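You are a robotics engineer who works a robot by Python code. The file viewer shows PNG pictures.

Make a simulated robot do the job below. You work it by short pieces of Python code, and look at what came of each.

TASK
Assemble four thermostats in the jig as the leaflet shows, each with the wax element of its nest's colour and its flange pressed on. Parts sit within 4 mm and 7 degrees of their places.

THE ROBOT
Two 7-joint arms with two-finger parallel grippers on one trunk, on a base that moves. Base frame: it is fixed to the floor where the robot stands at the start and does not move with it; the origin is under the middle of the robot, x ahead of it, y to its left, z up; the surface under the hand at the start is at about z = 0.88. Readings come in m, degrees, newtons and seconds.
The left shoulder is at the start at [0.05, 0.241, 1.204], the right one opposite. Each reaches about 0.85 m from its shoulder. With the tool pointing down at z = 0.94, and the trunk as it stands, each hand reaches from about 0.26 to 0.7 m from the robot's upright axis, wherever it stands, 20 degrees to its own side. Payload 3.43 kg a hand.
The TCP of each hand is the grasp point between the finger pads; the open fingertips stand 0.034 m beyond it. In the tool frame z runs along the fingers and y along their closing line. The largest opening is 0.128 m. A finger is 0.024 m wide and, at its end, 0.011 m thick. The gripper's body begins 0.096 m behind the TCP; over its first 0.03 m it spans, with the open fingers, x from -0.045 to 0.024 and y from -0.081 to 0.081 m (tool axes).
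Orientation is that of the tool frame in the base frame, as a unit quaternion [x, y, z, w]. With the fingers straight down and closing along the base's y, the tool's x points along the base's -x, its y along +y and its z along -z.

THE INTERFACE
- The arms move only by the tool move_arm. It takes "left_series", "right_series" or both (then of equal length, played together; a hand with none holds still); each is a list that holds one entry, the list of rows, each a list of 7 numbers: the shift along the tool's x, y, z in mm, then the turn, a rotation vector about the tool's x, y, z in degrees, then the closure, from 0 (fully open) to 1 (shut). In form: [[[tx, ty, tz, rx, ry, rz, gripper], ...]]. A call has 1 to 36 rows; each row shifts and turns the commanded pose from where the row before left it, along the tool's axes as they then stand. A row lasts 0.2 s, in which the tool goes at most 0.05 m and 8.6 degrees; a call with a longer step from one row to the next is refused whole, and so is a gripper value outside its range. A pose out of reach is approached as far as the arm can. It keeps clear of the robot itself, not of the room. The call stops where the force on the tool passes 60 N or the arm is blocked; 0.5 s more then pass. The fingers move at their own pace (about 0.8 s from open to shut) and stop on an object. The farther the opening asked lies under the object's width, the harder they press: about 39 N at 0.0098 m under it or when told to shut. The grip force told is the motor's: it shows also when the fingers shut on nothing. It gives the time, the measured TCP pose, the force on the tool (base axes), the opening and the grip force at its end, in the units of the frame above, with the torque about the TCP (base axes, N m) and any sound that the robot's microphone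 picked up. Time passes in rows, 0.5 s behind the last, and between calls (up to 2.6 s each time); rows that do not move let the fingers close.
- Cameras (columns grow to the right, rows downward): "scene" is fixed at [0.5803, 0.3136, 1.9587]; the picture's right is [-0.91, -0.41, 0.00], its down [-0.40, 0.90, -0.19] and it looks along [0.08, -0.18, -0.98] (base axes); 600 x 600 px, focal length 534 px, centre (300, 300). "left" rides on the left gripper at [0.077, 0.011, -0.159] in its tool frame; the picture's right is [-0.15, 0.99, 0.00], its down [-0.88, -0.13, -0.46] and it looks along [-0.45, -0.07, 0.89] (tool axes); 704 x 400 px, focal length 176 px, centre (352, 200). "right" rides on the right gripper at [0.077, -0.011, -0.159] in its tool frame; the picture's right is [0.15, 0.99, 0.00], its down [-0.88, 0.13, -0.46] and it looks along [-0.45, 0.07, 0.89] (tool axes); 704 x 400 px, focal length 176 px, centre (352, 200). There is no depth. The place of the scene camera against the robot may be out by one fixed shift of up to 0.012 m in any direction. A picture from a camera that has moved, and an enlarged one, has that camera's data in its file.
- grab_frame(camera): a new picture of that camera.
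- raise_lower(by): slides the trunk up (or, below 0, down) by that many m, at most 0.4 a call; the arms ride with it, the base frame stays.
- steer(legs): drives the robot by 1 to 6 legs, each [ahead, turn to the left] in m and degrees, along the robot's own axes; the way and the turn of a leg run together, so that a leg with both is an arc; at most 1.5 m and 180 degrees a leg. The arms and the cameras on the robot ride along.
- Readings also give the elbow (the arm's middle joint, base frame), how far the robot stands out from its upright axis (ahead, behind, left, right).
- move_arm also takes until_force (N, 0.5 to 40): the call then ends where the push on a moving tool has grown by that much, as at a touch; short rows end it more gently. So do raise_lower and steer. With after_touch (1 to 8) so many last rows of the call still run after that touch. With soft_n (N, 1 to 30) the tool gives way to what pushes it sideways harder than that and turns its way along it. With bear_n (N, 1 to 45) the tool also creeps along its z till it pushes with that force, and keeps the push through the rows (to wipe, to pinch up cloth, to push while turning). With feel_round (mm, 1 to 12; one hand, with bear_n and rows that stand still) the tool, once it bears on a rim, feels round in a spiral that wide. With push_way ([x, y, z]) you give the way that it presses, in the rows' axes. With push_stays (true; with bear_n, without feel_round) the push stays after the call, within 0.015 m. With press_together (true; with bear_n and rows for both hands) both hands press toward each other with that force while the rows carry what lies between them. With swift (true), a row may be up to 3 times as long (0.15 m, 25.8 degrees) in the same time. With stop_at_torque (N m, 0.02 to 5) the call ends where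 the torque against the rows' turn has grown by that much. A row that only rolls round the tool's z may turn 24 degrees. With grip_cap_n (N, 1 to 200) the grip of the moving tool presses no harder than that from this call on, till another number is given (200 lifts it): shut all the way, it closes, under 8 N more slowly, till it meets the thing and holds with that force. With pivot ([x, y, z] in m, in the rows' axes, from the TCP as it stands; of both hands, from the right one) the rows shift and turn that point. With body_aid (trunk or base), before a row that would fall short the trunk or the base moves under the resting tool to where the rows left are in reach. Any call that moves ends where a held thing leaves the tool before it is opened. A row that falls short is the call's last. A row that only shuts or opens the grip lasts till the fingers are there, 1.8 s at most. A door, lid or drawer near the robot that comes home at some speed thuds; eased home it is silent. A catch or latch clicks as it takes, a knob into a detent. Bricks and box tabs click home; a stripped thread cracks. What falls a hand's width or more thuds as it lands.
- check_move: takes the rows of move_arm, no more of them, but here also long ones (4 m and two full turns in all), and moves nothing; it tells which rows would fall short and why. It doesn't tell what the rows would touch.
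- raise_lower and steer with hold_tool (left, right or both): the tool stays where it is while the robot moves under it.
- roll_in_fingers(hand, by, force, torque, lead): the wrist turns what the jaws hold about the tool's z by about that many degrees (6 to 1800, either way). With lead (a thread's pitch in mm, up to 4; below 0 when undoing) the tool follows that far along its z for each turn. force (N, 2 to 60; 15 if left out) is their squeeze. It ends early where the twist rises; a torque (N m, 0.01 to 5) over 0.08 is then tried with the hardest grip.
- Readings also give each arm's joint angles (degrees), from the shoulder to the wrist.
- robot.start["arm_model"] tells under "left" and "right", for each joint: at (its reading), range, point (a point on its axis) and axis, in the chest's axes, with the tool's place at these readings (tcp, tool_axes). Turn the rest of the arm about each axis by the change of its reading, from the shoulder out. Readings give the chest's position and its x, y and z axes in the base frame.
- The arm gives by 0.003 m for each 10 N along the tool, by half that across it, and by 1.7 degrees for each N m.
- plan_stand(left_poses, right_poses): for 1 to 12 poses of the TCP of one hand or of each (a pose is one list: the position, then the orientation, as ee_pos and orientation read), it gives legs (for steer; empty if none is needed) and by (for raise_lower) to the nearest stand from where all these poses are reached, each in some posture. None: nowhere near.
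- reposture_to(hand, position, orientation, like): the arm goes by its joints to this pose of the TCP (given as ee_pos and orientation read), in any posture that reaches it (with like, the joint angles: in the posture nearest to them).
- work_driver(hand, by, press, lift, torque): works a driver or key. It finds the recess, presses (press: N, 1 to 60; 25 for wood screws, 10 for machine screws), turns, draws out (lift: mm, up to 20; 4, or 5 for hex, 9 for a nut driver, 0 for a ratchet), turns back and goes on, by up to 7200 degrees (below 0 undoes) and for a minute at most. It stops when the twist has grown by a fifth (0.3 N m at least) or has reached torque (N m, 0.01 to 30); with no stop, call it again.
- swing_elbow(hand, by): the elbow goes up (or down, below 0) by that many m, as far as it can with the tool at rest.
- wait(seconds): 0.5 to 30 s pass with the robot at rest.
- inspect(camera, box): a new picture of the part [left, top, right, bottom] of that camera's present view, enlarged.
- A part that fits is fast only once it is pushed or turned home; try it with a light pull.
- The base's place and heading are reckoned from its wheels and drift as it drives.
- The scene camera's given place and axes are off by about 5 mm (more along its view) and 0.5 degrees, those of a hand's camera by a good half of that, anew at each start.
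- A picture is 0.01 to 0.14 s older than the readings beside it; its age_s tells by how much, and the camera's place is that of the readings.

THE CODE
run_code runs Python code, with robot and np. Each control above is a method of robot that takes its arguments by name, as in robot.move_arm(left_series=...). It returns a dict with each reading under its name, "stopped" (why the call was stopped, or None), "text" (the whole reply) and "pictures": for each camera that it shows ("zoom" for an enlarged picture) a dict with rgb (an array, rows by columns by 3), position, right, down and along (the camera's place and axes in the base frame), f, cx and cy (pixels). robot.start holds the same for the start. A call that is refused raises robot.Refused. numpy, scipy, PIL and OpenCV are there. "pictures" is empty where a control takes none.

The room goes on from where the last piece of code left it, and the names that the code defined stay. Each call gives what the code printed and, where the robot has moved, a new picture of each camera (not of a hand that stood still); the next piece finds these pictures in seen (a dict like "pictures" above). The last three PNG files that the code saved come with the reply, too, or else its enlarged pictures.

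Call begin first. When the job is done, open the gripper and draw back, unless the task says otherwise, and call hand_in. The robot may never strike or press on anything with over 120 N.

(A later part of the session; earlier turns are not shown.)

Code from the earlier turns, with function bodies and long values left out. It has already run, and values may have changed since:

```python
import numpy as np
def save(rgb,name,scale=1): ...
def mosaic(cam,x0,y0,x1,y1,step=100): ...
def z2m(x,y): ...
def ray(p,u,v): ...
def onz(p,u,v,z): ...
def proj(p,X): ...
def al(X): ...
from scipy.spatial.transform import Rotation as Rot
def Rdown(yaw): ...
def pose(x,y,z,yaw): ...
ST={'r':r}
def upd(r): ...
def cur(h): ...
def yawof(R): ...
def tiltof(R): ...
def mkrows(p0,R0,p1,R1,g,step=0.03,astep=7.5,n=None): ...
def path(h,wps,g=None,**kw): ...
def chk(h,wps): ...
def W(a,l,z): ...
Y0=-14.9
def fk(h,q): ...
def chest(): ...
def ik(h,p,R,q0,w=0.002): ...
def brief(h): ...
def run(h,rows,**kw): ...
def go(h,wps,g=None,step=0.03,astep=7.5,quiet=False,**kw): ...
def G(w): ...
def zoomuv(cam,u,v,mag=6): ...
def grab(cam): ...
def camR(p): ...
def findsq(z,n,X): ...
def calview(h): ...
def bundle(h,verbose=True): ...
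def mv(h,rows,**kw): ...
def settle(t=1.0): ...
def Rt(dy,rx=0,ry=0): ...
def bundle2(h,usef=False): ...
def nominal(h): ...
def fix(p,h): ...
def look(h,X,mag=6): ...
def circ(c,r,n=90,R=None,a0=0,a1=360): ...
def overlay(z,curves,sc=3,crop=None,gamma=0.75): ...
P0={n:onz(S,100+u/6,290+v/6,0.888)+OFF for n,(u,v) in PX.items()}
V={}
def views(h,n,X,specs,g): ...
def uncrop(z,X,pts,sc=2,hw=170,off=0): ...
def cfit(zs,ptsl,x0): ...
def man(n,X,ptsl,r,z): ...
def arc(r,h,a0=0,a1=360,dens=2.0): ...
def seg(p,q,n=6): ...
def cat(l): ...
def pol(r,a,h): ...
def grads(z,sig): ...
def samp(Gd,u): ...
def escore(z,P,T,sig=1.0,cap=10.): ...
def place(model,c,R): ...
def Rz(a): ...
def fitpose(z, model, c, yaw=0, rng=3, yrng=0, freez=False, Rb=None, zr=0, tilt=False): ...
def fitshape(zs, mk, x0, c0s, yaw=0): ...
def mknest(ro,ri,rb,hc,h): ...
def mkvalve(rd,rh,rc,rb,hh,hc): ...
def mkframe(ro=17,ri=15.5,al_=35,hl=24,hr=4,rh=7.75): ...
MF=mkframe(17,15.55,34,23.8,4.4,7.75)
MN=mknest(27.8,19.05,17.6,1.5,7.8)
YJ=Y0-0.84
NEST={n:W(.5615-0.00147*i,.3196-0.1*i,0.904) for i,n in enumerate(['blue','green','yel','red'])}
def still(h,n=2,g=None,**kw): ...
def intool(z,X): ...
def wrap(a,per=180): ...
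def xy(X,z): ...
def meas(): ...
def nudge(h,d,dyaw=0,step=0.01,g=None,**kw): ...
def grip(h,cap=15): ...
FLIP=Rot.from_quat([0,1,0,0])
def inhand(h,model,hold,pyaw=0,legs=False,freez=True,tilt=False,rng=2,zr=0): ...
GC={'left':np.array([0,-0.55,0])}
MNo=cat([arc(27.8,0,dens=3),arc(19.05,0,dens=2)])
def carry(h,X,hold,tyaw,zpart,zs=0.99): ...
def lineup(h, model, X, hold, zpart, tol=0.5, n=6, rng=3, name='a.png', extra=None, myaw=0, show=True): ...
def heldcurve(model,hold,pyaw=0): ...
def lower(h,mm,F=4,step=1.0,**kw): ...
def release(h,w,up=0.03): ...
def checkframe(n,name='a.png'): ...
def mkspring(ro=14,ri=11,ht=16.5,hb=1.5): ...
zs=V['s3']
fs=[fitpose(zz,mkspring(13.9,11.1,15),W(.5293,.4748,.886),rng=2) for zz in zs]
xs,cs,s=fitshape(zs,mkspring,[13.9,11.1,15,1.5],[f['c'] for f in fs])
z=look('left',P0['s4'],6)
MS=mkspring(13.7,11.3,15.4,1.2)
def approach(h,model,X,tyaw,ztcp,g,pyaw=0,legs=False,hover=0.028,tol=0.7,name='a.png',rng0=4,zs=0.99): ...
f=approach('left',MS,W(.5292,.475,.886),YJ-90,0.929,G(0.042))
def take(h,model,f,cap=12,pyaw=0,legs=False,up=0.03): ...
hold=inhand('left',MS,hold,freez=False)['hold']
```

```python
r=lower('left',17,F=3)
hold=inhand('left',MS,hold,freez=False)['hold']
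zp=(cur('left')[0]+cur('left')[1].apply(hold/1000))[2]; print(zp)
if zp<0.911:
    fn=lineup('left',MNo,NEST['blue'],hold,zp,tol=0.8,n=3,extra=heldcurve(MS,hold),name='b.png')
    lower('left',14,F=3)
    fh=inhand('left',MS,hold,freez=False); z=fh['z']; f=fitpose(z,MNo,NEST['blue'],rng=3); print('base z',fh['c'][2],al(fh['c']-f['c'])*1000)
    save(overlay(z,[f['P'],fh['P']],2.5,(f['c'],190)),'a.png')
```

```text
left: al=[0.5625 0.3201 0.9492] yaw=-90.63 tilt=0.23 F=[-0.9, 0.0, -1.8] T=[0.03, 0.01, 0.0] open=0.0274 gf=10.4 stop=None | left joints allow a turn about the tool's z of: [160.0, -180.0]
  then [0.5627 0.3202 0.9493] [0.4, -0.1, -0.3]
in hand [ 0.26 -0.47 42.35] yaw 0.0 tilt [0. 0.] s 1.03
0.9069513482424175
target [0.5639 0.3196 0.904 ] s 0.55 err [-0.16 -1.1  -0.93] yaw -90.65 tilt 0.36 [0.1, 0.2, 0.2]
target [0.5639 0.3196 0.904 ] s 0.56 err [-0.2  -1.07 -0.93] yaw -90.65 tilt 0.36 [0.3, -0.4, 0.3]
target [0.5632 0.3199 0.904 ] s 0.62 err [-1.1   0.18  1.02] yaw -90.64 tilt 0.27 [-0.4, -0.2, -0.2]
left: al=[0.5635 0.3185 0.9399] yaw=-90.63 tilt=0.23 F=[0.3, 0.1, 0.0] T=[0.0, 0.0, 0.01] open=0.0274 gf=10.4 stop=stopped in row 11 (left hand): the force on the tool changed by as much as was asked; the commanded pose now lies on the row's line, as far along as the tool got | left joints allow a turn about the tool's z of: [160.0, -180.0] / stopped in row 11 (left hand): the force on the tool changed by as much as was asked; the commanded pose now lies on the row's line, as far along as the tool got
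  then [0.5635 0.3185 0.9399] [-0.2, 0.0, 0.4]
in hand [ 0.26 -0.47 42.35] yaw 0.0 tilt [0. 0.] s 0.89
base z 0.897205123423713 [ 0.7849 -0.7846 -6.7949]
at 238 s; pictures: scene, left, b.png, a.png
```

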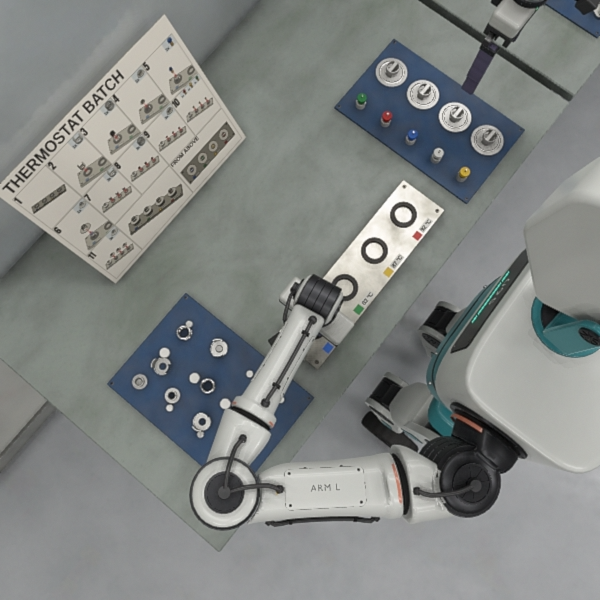

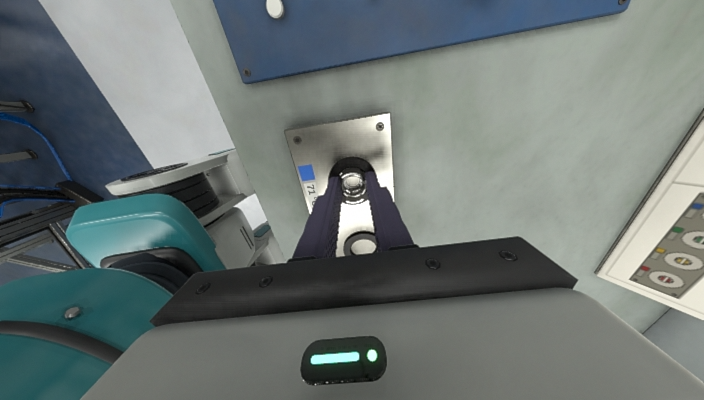

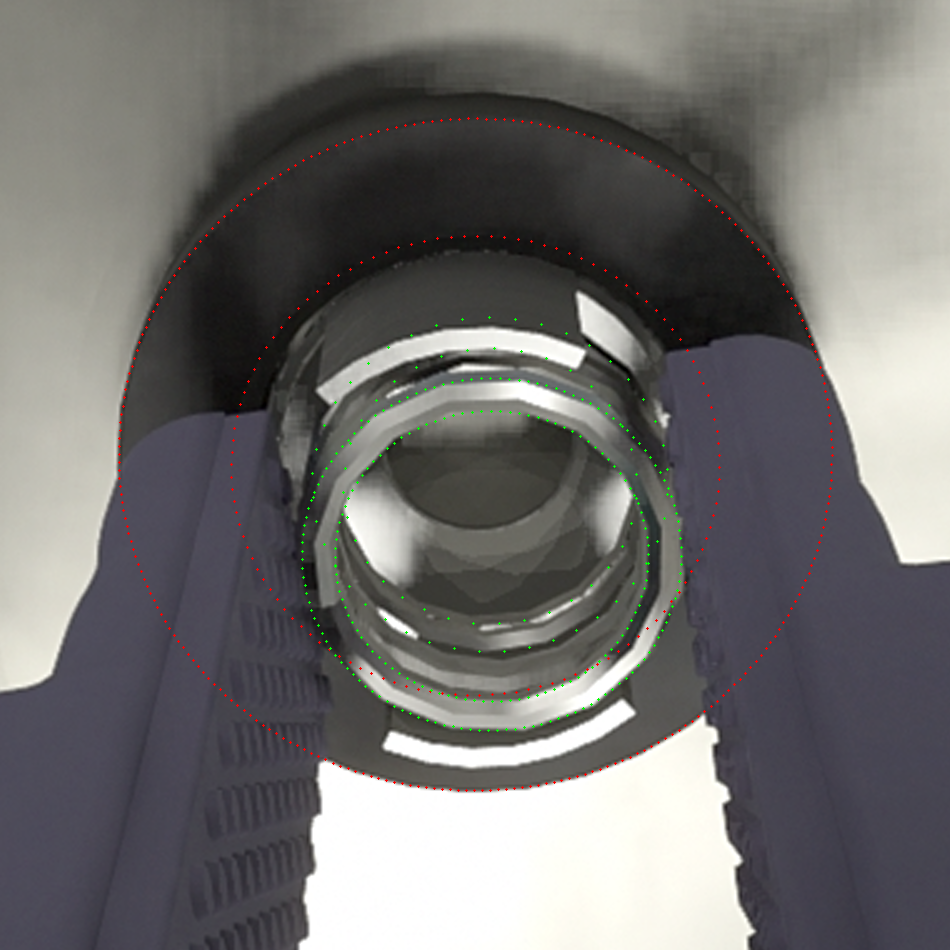

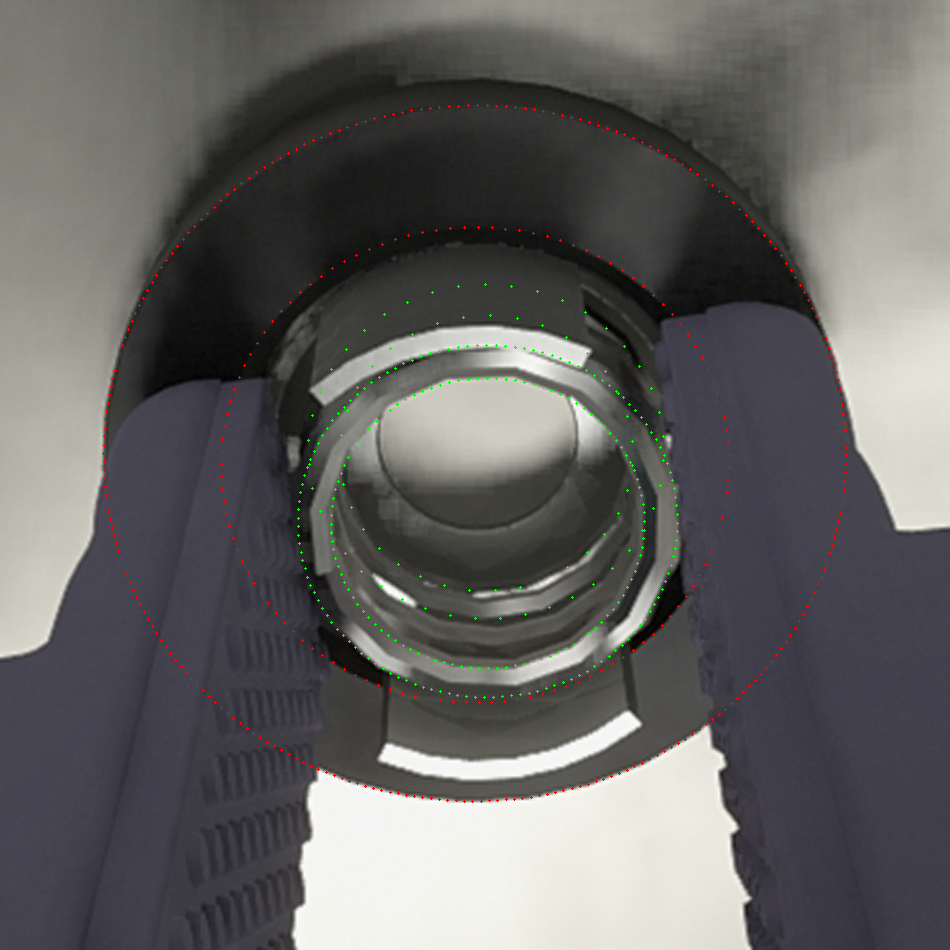

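```python
def recentre(h,model,X,hold,tol=0.55,n=4):
    for k in range(n):
        z=look(h,X); f=fitpose(z,model,X,rng=3); e=f['c']-(z['toolp']+z['toolR'].apply(np.array(hold)/1000))
        print('off',(al(e)*1000).round(2),ST['r'][h+'_force'])
        if np.linalg.norm(e[:2])*1000<tol or k==n-1: break
        nudge(h,np.r_[e[:2]*0.6,0]); settle(1.0)
recentre('left',MNo,NEST['blue'],hold)
release('left',0.040,up=0.026)
MFl=cat([arc(r_,23.8,a-34,a+34,4) for r_ in (17,15.55) for a in (0,180)]+[seg(pol(17,a+s_*34,23.8),pol(15.55,a+s_*34,23.8),4) for a in (0,180) for s_ in (-1,1)])
def checkstack(h,n,model,z0,name='a.png',rng=1.8):
    z=look(h,NEST[n]+[0,0,.01]); fn=fitpose(z,MNo,NEST[n],rng=4); ff=fitpose(z,MFl,xy(fn['c'],0.8978),yaw=YJ+90,yrng=9,rng=1.2); fp=fitpose(z,model,xy(fn['c'],z0),rng=rng)
    print('nest',al(fn['c']),'frame off',(al(ff['c']-fn['c'])*1000)[:2].round(2),'yaw off %.1f'%(ff['yaw']-YJ-90),'part off',(al(fp['c']-fn['c'])*1000)[:2].round(2),'s %.2f'%fp['s'])
    save(overlay(z,[fn['P'],ff['P'],fp['P']],2.5,(fn['c']+[0,0,.005],175)),name); return fp['c']-fn['c'],ff['c']-fn['c']
soff,foff=checkstack('left','blue',cat([arc(13.7,15.4,dens=3),arc(11.3,15.4,dens=3)]),0.8978)
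```

```text
off [-0.8   0.79  6.79] [-0.2, 0.0, 0.4]
off [-0.18 -0.1   6.75] [0.8, 0.5, 0.2]
left: al=[0.5632 0.3203 0.9395] yaw=-90.63 tilt=0.23 F=[0.2, 0.8, -0.8] T=[-0.01, -0.01, 0.0] open=0.0402 gf=0.2 stop=None | left joints allow a turn about the tool's z of: [160.0, -180.0]
nest [0.5639 0.3192 0.904 ] frame off [-0.06  0.85] yaw off 1.8 part off [0.21 0.38] s 1.10
at 243 s; pictures: scene, left, a.png
```

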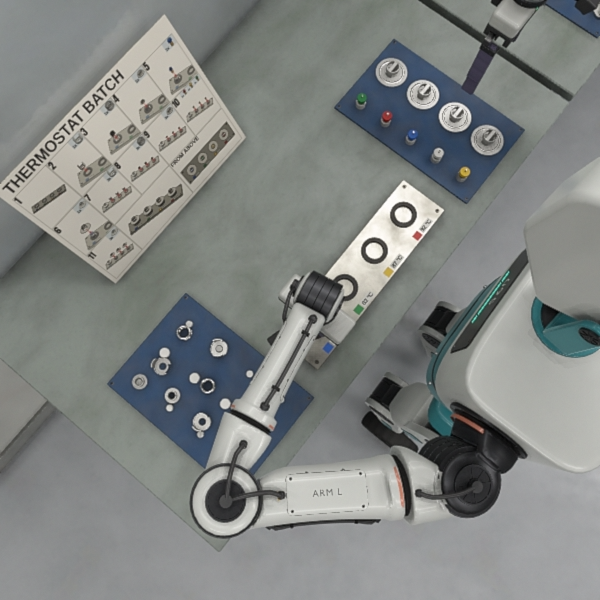

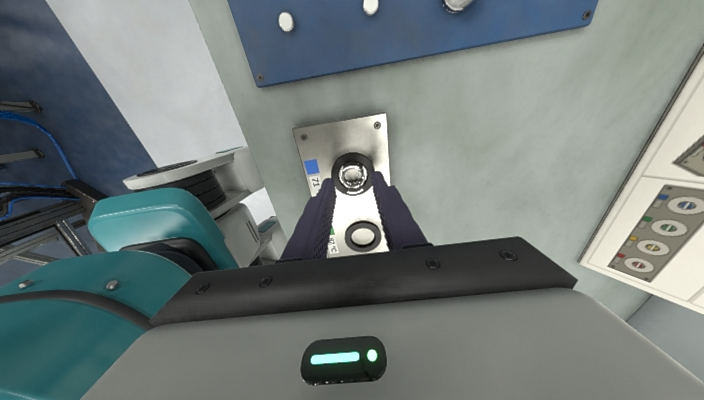

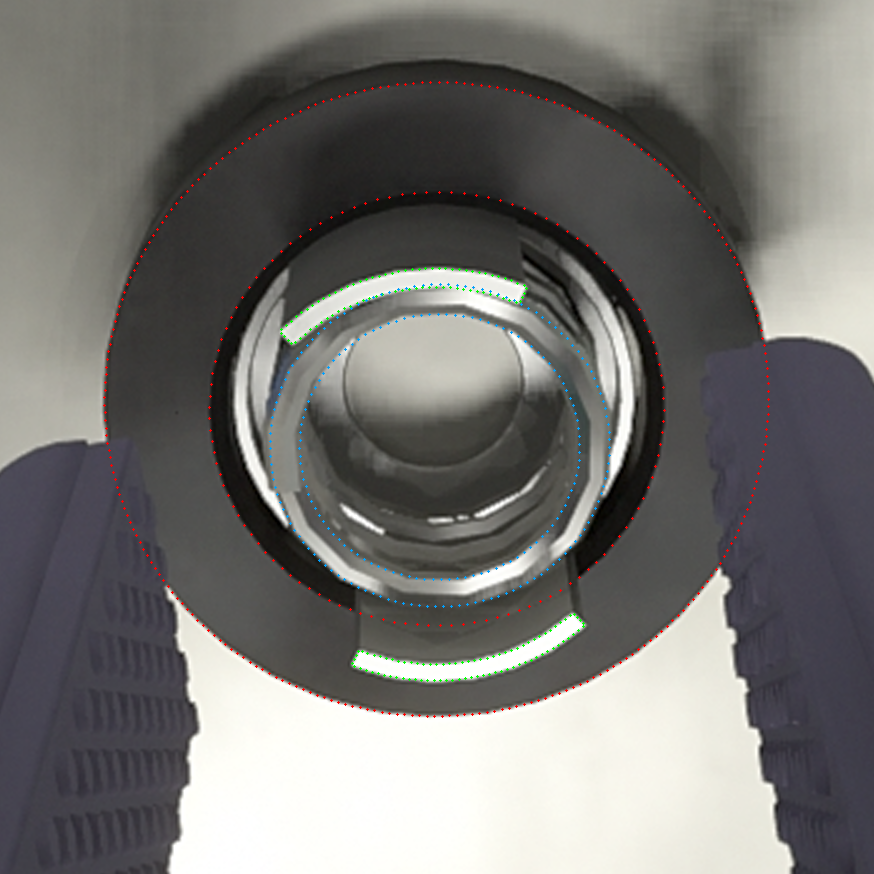

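```python
NEST['blue']=W(.5633,.3195,.904)
for i,n in enumerate(['green','yel','red']): NEST[n]=NEST['blue']+W(-0.00147*(i+1),-0.1*(i+1),0)
MV=cat([arc(14.5,0,dens=3),arc(9.55,7.6,dens=2),arc(8.25,7.6,dens=1),arc(7.15,6.7,dens=4)])  # origin: top of the disc
f=approach('left',MV,W(.5685,.5894,.8945),YJ-90,0.930,G(0.032))
print(brief('left'))
```

```text
part [0.5702 0.5915 0.8945] yaw 14.9 s 1.72 err [ 0.17  0.2  -0.73] eyaw -0.1 tilt 0.43
part [0.5693 0.5899 0.8945] yaw 14.9 s 1.73 err [ 0.71  0.8  -1.94] eyaw -0.1 tilt 0.49
part [0.5698 0.5907 0.8945] yaw 14.9 s 1.72 err [0.81 1.49 0.45] eyaw 0.0 tilt 0.54
part [0.5703 0.5905 0.8945] yaw 14.9 s 1.69 err [-0.3   0.54  1.32] eyaw -0.1 tilt 0.45
part [0.5709 0.5918 0.8945] yaw 14.9 s 1.68 err [-0.07  0.13  0.59] eyaw -0.1 tilt 0.46
left: al=[0.5701 0.5921 0.9305] yaw=-90.88 tilt=0.51 F=[-0.2, -1.2, 0.3] T=[0.02, 0.01, 0.01] open=0.0329 gf=0.1 stop=None
at 259 s; pictures: scene, left, a.png
```

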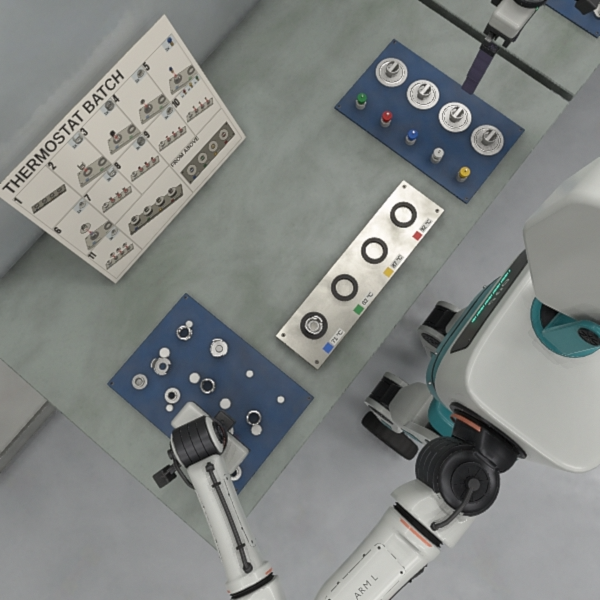

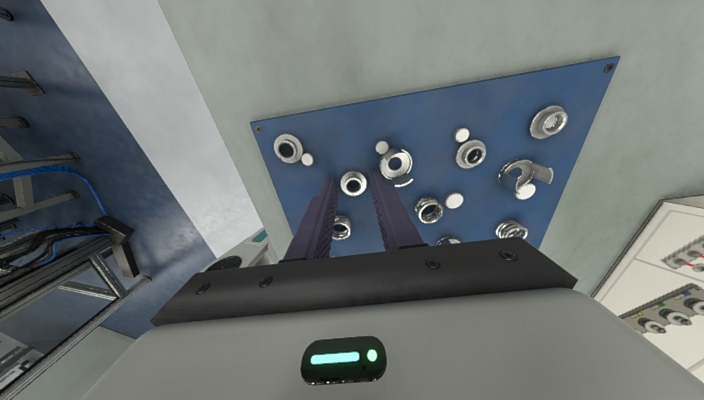

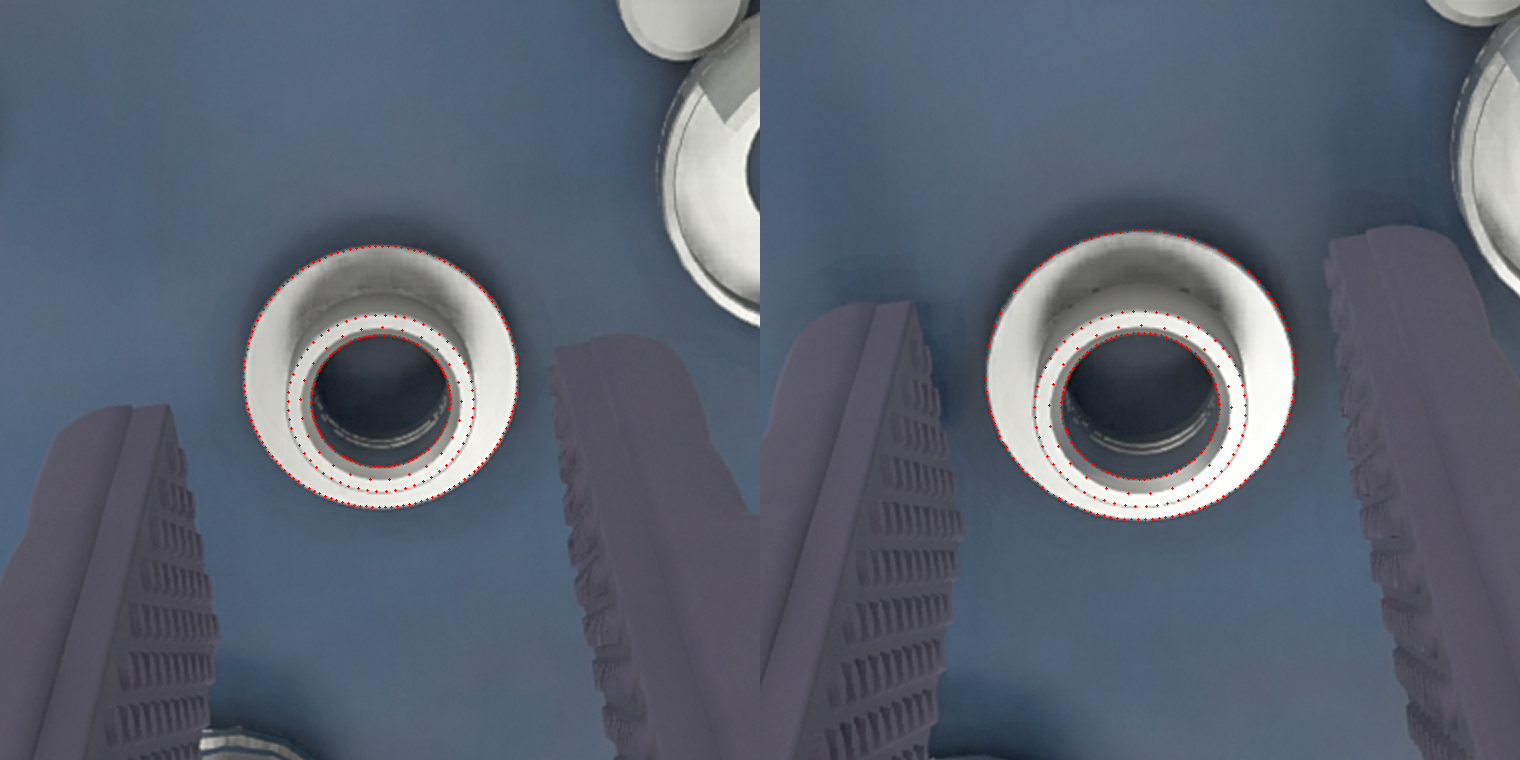

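```python
hold=take('left',MV,f)
carry('left',NEST['blue'],hold,YJ-90,0.934)
hold=inhand('left',MV,hold,freez=False)['hold']
off=(soff+foff)/2; off[2]=0
def withoff(model,off): return (model[0]-off,model[1])
fn=lineup('left',withoff(MNo,off),NEST['blue']+off,hold,0.928,extra=heldcurve(MV,hold),tol=0.45)
```

```text
left: al=[0.5701 0.5921 0.9305] yaw=-90.88 tilt=0.51 F=[0.1, 0.3, -0.5] T=[0.01, 0.01, 0.01] open=0.0182 gf=10.7 stop=None | left joints allow a turn about the tool's z of: [100.0, -230.0]
left: al=[0.5698 0.5908 0.9585] yaw=-90.79 tilt=0.47 F=[-0.3, -0.2, -0.1] T=[0.01, 0.02, -0.01] open=0.0182 gf=10.3 stop=None
in hand [ 0.34 -0.32 34.91] yaw 0.0 tilt [0. 0.] s 0.92
in hand [-0.09 -0.41 36.02] yaw 0.0 tilt [-0.2  0.5] s 0.98
in hand [ 0.18 -0.33 34.91] yaw 0.0 tilt [0. 0.] s 0.86
target [0.563  0.3217 0.904 ] s 0.47 err [-1.96  1.01 -7.43] yaw -90.61 tilt 0.22 [0.3, -0.1, -0.1]
target [0.5636 0.3203 0.904 ] s 0.69 err [-0.01 -1.19  0.56] yaw -90.78 tilt 0.15 [-0.2, -0.1, 0.6]
target [0.5628 0.3197 0.904 ] s 0.64 err [ 0.16 -0.13 -0.46] yaw -90.60 tilt 0.19 [-0.1, -0.3, 0.8]
at 274 s; pictures: scene, left, b.png, a.png
```

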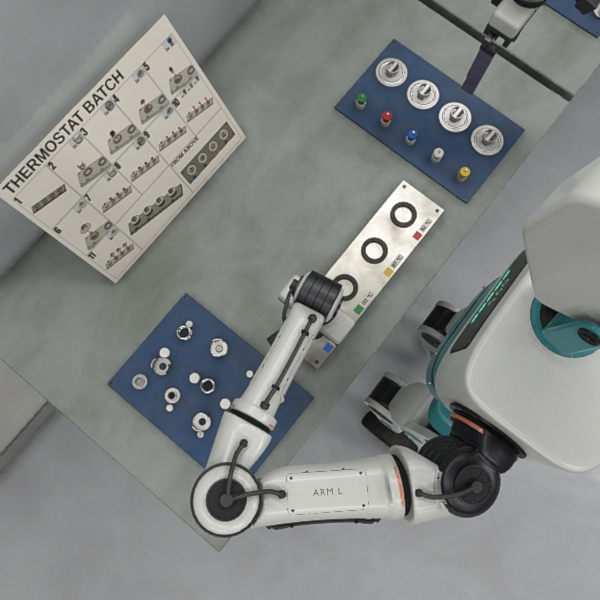

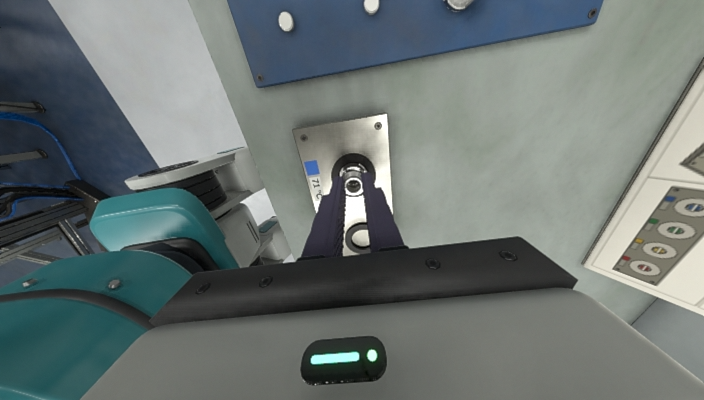

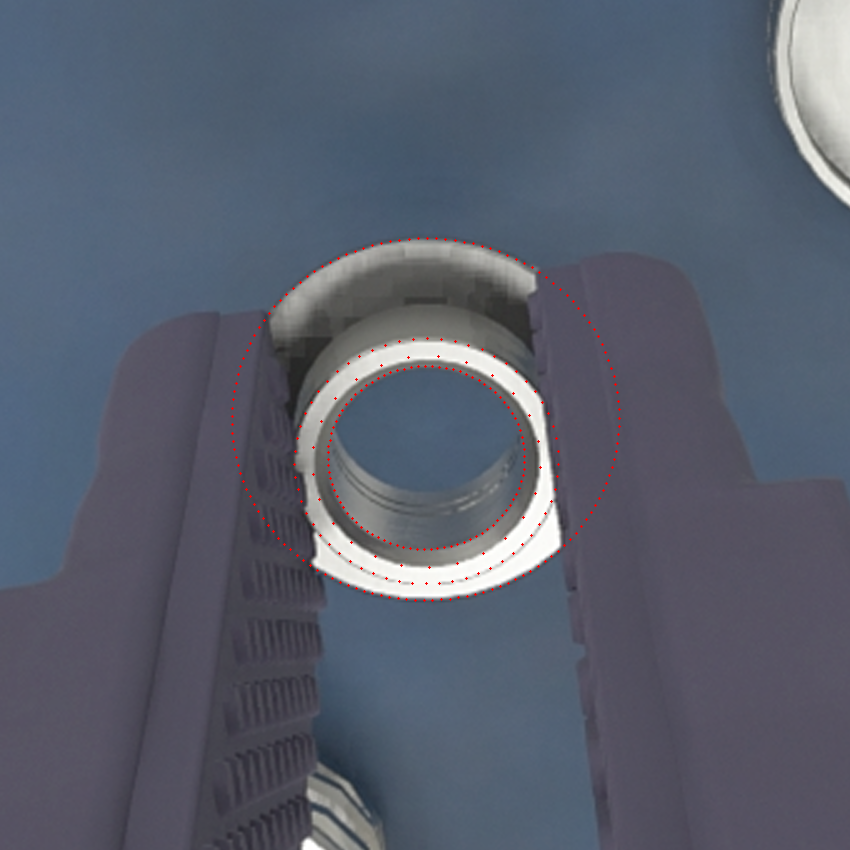

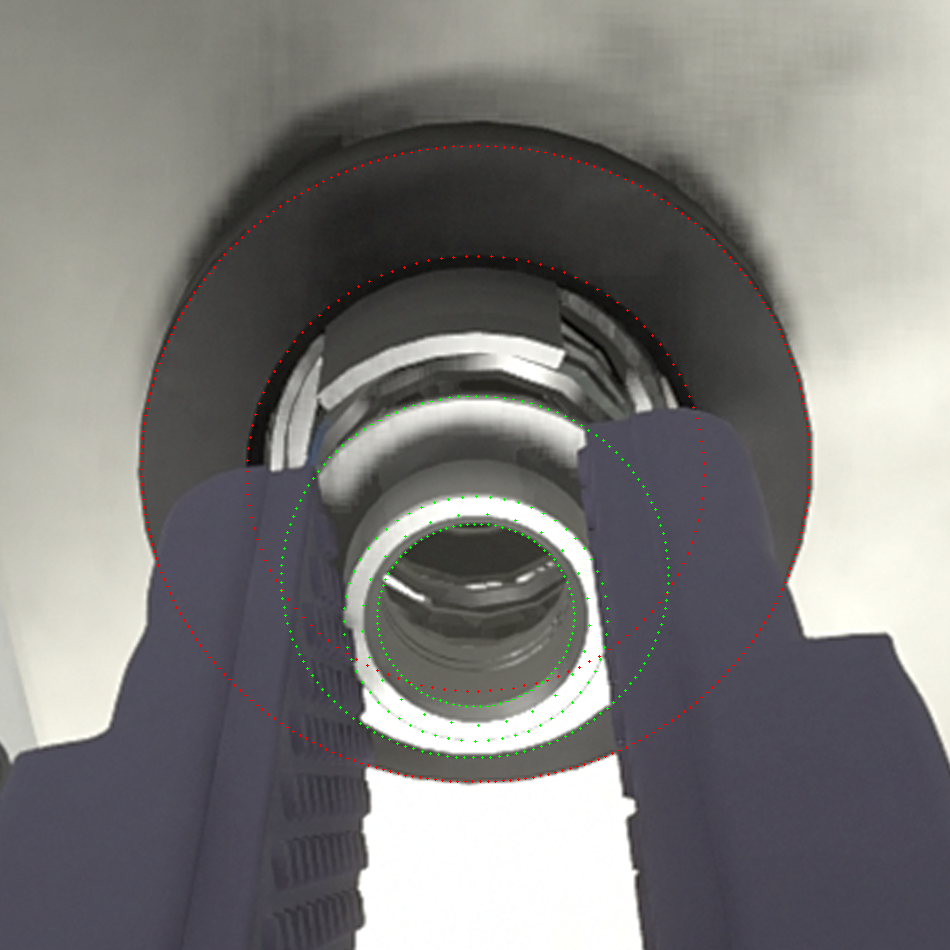

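```python
r=lower('left',14,F=2.5,step=0.7)
fh=inhand('left',MV,hold,freez=True,tilt=True); z=fh['z']; f=fitpose(z,MNo,NEST['blue'],rng=3); print('disc z',fh['c'][2],al(fh['c']-f['c'])*1000)
save(overlay(z,[f['P'],fh['P']],2.5,(f['c'],190)),'a.png')
```

```text
left: al=[0.5609 0.3202 0.9587] yaw=-90.79 tilt=0.00 F=[-0.6, -0.5, 0.0] T=[-0.01, 0.0, 0.01] open=0.0182 gf=9.9 stop=stopped in row 10 (left hand): the force on the tool changed by as much as was asked; the commanded pose now lies on the row's line, as far along as the tool got | left joints allow a turn about the tool's z of: [160.0, -180.0] / stopped in row 10 (left hand): the force on the tool changed by as much as was asked; the commanded pose now lies on the row's line, as far along as the tool got
  then [0.561  0.3201 0.9588] [-0.4, 0.7, 0.0]
in hand [-0.58 -0.   40.58] yaw 0.0 tilt [3.9 4.1] s 0.65
disc z 0.9179470814852974 [ 0.1972 -0.1135 13.9471]
at 277 s; pictures: scene, left, a.png
```

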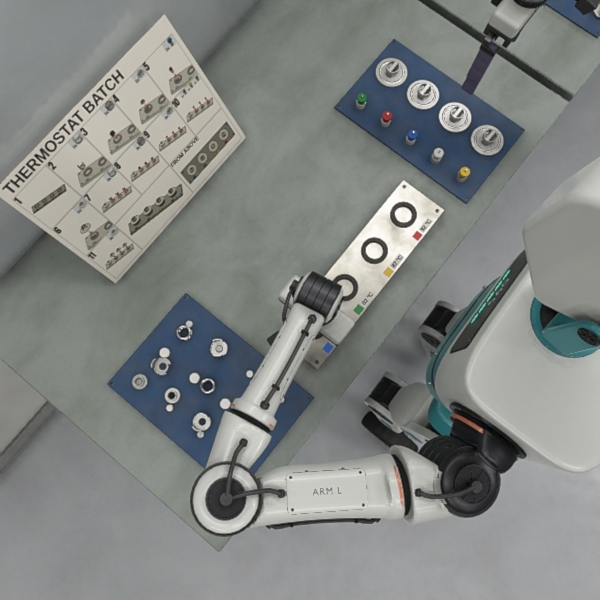

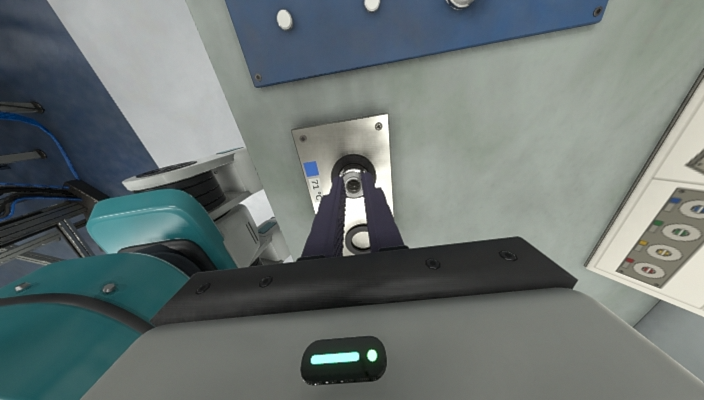

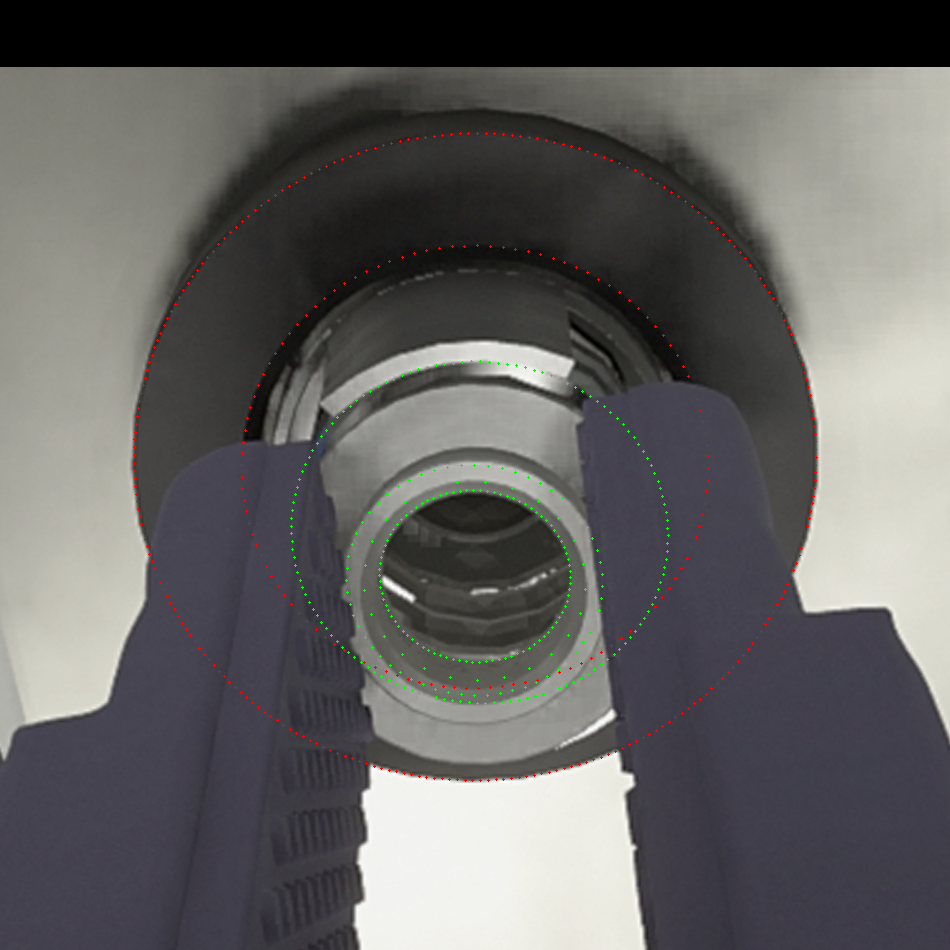

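```python
def fit6(z,model,c,Rb,tilts=range(-24,25,3),rng=3,zs=(0,)):
    best=None
    for t in tilts:
      for dz in zs:
        f=fitpose(z,model,c+Rb.apply([0,0,dz/1000]),rng=rng,Rb=Rb*Rot.from_euler('y',t,degrees=True))
        if best is None or f['s']>best[0]['s']: best=(f,t)
    f=fitpose(z,model,best[0]['c'],rng=.4,Rb=Rb*Rot.from_euler('y',best[1],degrees=True),freez=True,tilt=True); f['t']=best[1]
    return f
X=z['toolp']+z['toolR'].apply(np.array([0,-.4,35.8])/1000)
f6=fit6(z,MV,X,z['toolR']*FLIP); print(f6['t'],f6['tilt'],f6['s'],intool(z,f6['c']),al(f6['c']-f['c'])*1000,f6['c'][2])
ff=fitpose(z,MFl,xy(f['c'],0.8978),yaw=YJ+90,yrng=9,rng=1.2); print(al(ff['c']-f['c'])*1000,ff['yaw']-YJ-90)
a=overlay(z,[f['P'],f6['P'],ff['P']],2.5,(f['c']+[0,0,.01],170))
nudge('left',[0,0,0.03],step=0.004); settle(); print(brief('left'))
p=fix(grab('left'),'left'); X=p['toolp']+p['toolR'].apply(np.array([0,-.4,35.8])/1000); z=look('left',X)
f6=fit6(z,MV,X,z['toolR']*FLIP); print(f6['t'],f6['tilt'],f6['s'],intool(z,f6['c']))
save(np.hstack([a,overlay(z,[f6['P']],2.5,(X,170))]),'a.png')
```

```text
-15 [1.5298 1.0075] 0.8859394526132942 [-1.6125 -0.2421 35.1972] [-0.0423 -1.1313 19.3327] 0.9233327458017588
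[ 0.0993 -0.3677 -6.2   ] 0.8706536508101266
left: al=[0.5619 0.3192 0.9878] yaw=-90.79 tilt=0.00 F=[0.5, 0.6, -1.0] T=[0.0, -0.04, -0.01] open=0.0182 gf=10.4 stop=None
-12 [-0.0874 -1.3336] 0.8356328194886112 [-1.4665 -0.4161 35.1626]
at 280 s; pictures: scene, left, a.png
```

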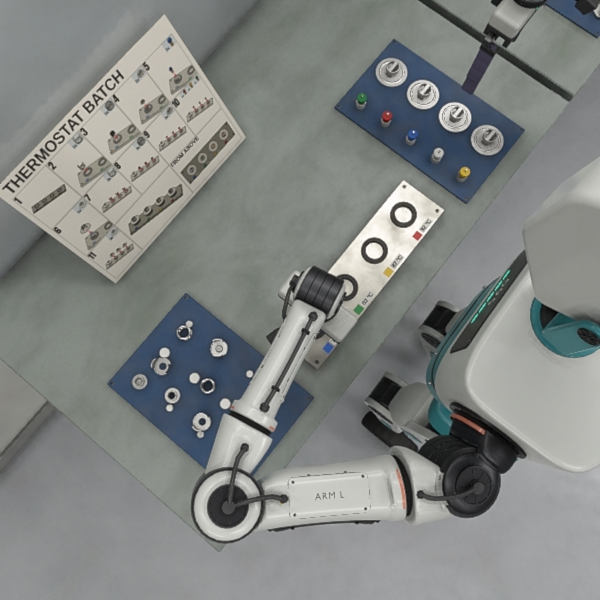

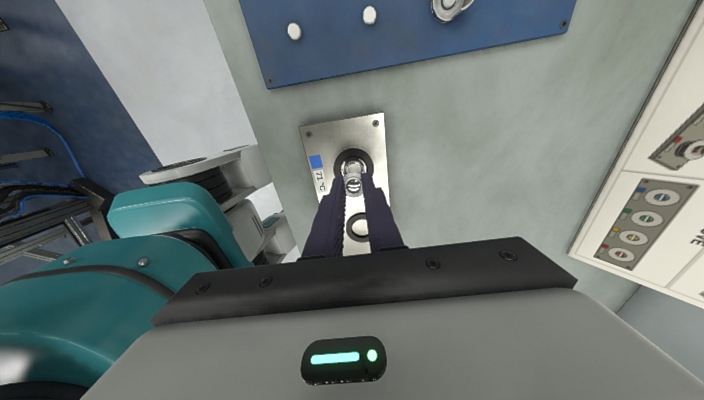

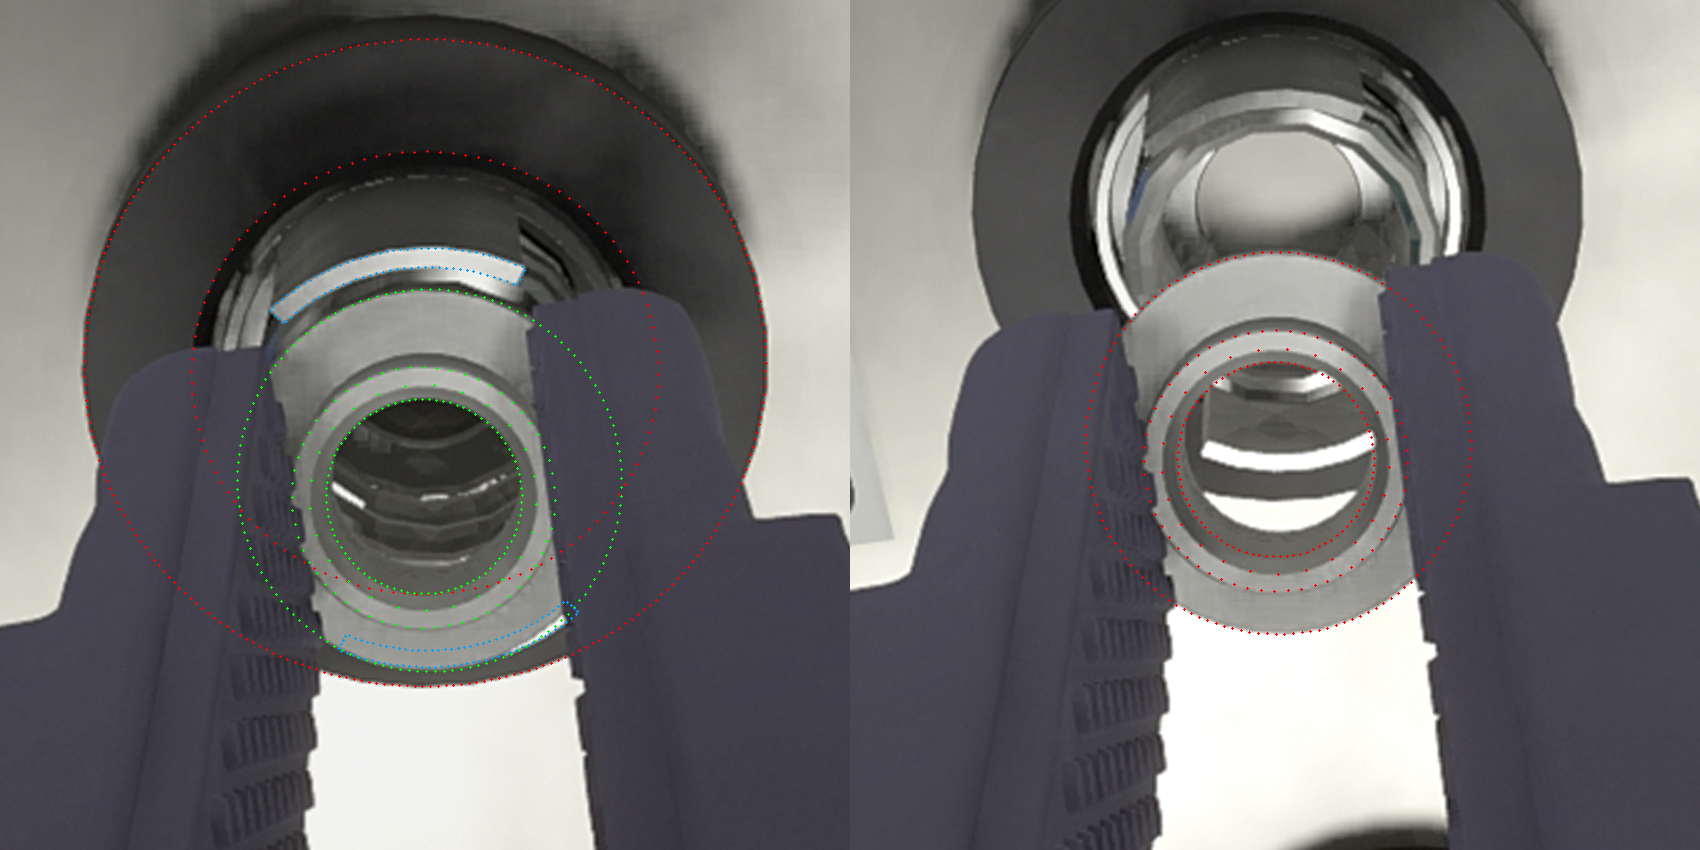

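```python
go('left',[(W(.58,.30,0.99),YJ-45),(W(.6,.28,0.99),YJ),(W(.63,.27,0.945),YJ)],step=0.015); settle()
z=look('left',W(.5063,.6384,.892)); f=fitpose(z,MV,W(.5063,.6384,.894),rng=6); print(al(f['c']))
save(overlay(z,[],3,(f['c'],250)),'a.png'); zside=z; fside=f
z=look('left',W(.5419,.5356,.895)); save(overlay(z,[],2.5),'b.png')
z=look('left',NEST['blue']); save(overlay(z,[],2.5),'c.png')
```

```text
left: al=[0.63   0.2709 0.9459] yaw=-1.08 tilt=0.11 F=[0.6, -0.1, -0.4] T=[-0.03, -0.02, -0.01] open=0.0182 gf=11.0 stop=None | left joints allow a turn about the tool's z of: [240.0, -100.0]
[0.218  0.5145 0.894 ]
Traceback (most recent call last):
  File "code36", line 4, in <module>
    save(overlay(z,[],3,(f['c'],250)),'a.png'); zside=z; fside=f
    ~~~~^^^^^^^^^^^^^^^^^^^^^^^^^^^^^^^^^^^^^^
  File "code1", line 7, in save
    im.save(name)
    ~~~~~~~^^^^^^
ValueError: cannot write empty image
at 285 s; pictures: scene, left
```

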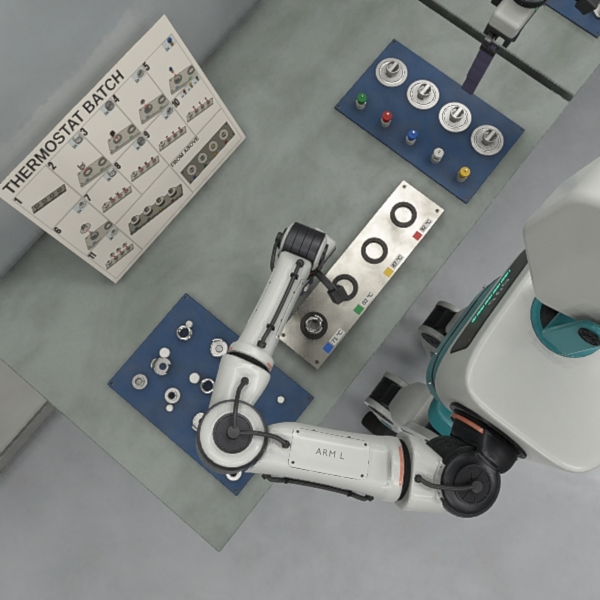

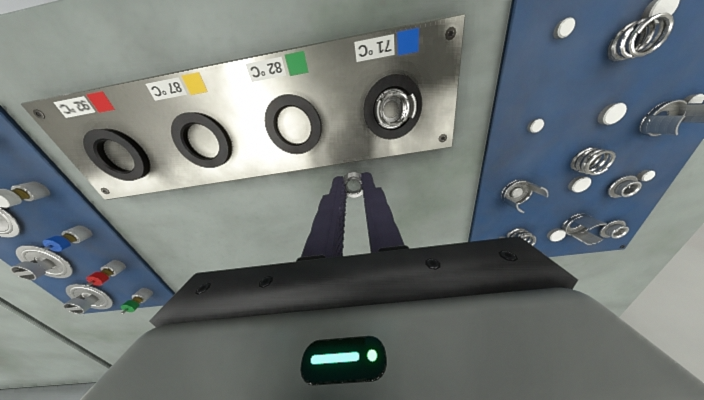

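```python
z=look('left',W(.6948,.603,.892)); f=fitpose(z,MV,W(.6958,.603,.894),rng=5); print(al(f['c']),f['s'])
c=f['c']
save(np.hstack([overlay(z,[],5,(c,95)),overlay(z,[f['P'],circ(c+[0,0,-.008],.0096),circ(c+[0,0,-.008],.0105)],5,(c,95))]),'a.png')
z=look('left',P0['s2']+[0,0,.008]); f=fitpose(z,MS,xy(P0['s2'],.886),rng=4); c=f['c']
save(overlay(z,[circ(c+[0,0,.018],.0125),circ(c,.0125)],5,(c+[0,0,.008],130)),'b.png')
z=look('left',NEST['blue']); save(overlay(z,[],2.5),'c.png')
```

```text
[0.697  0.5983 0.894 ] 1.1038797080214384
at 285 s; pictures: a.png, b.png, c.png
```

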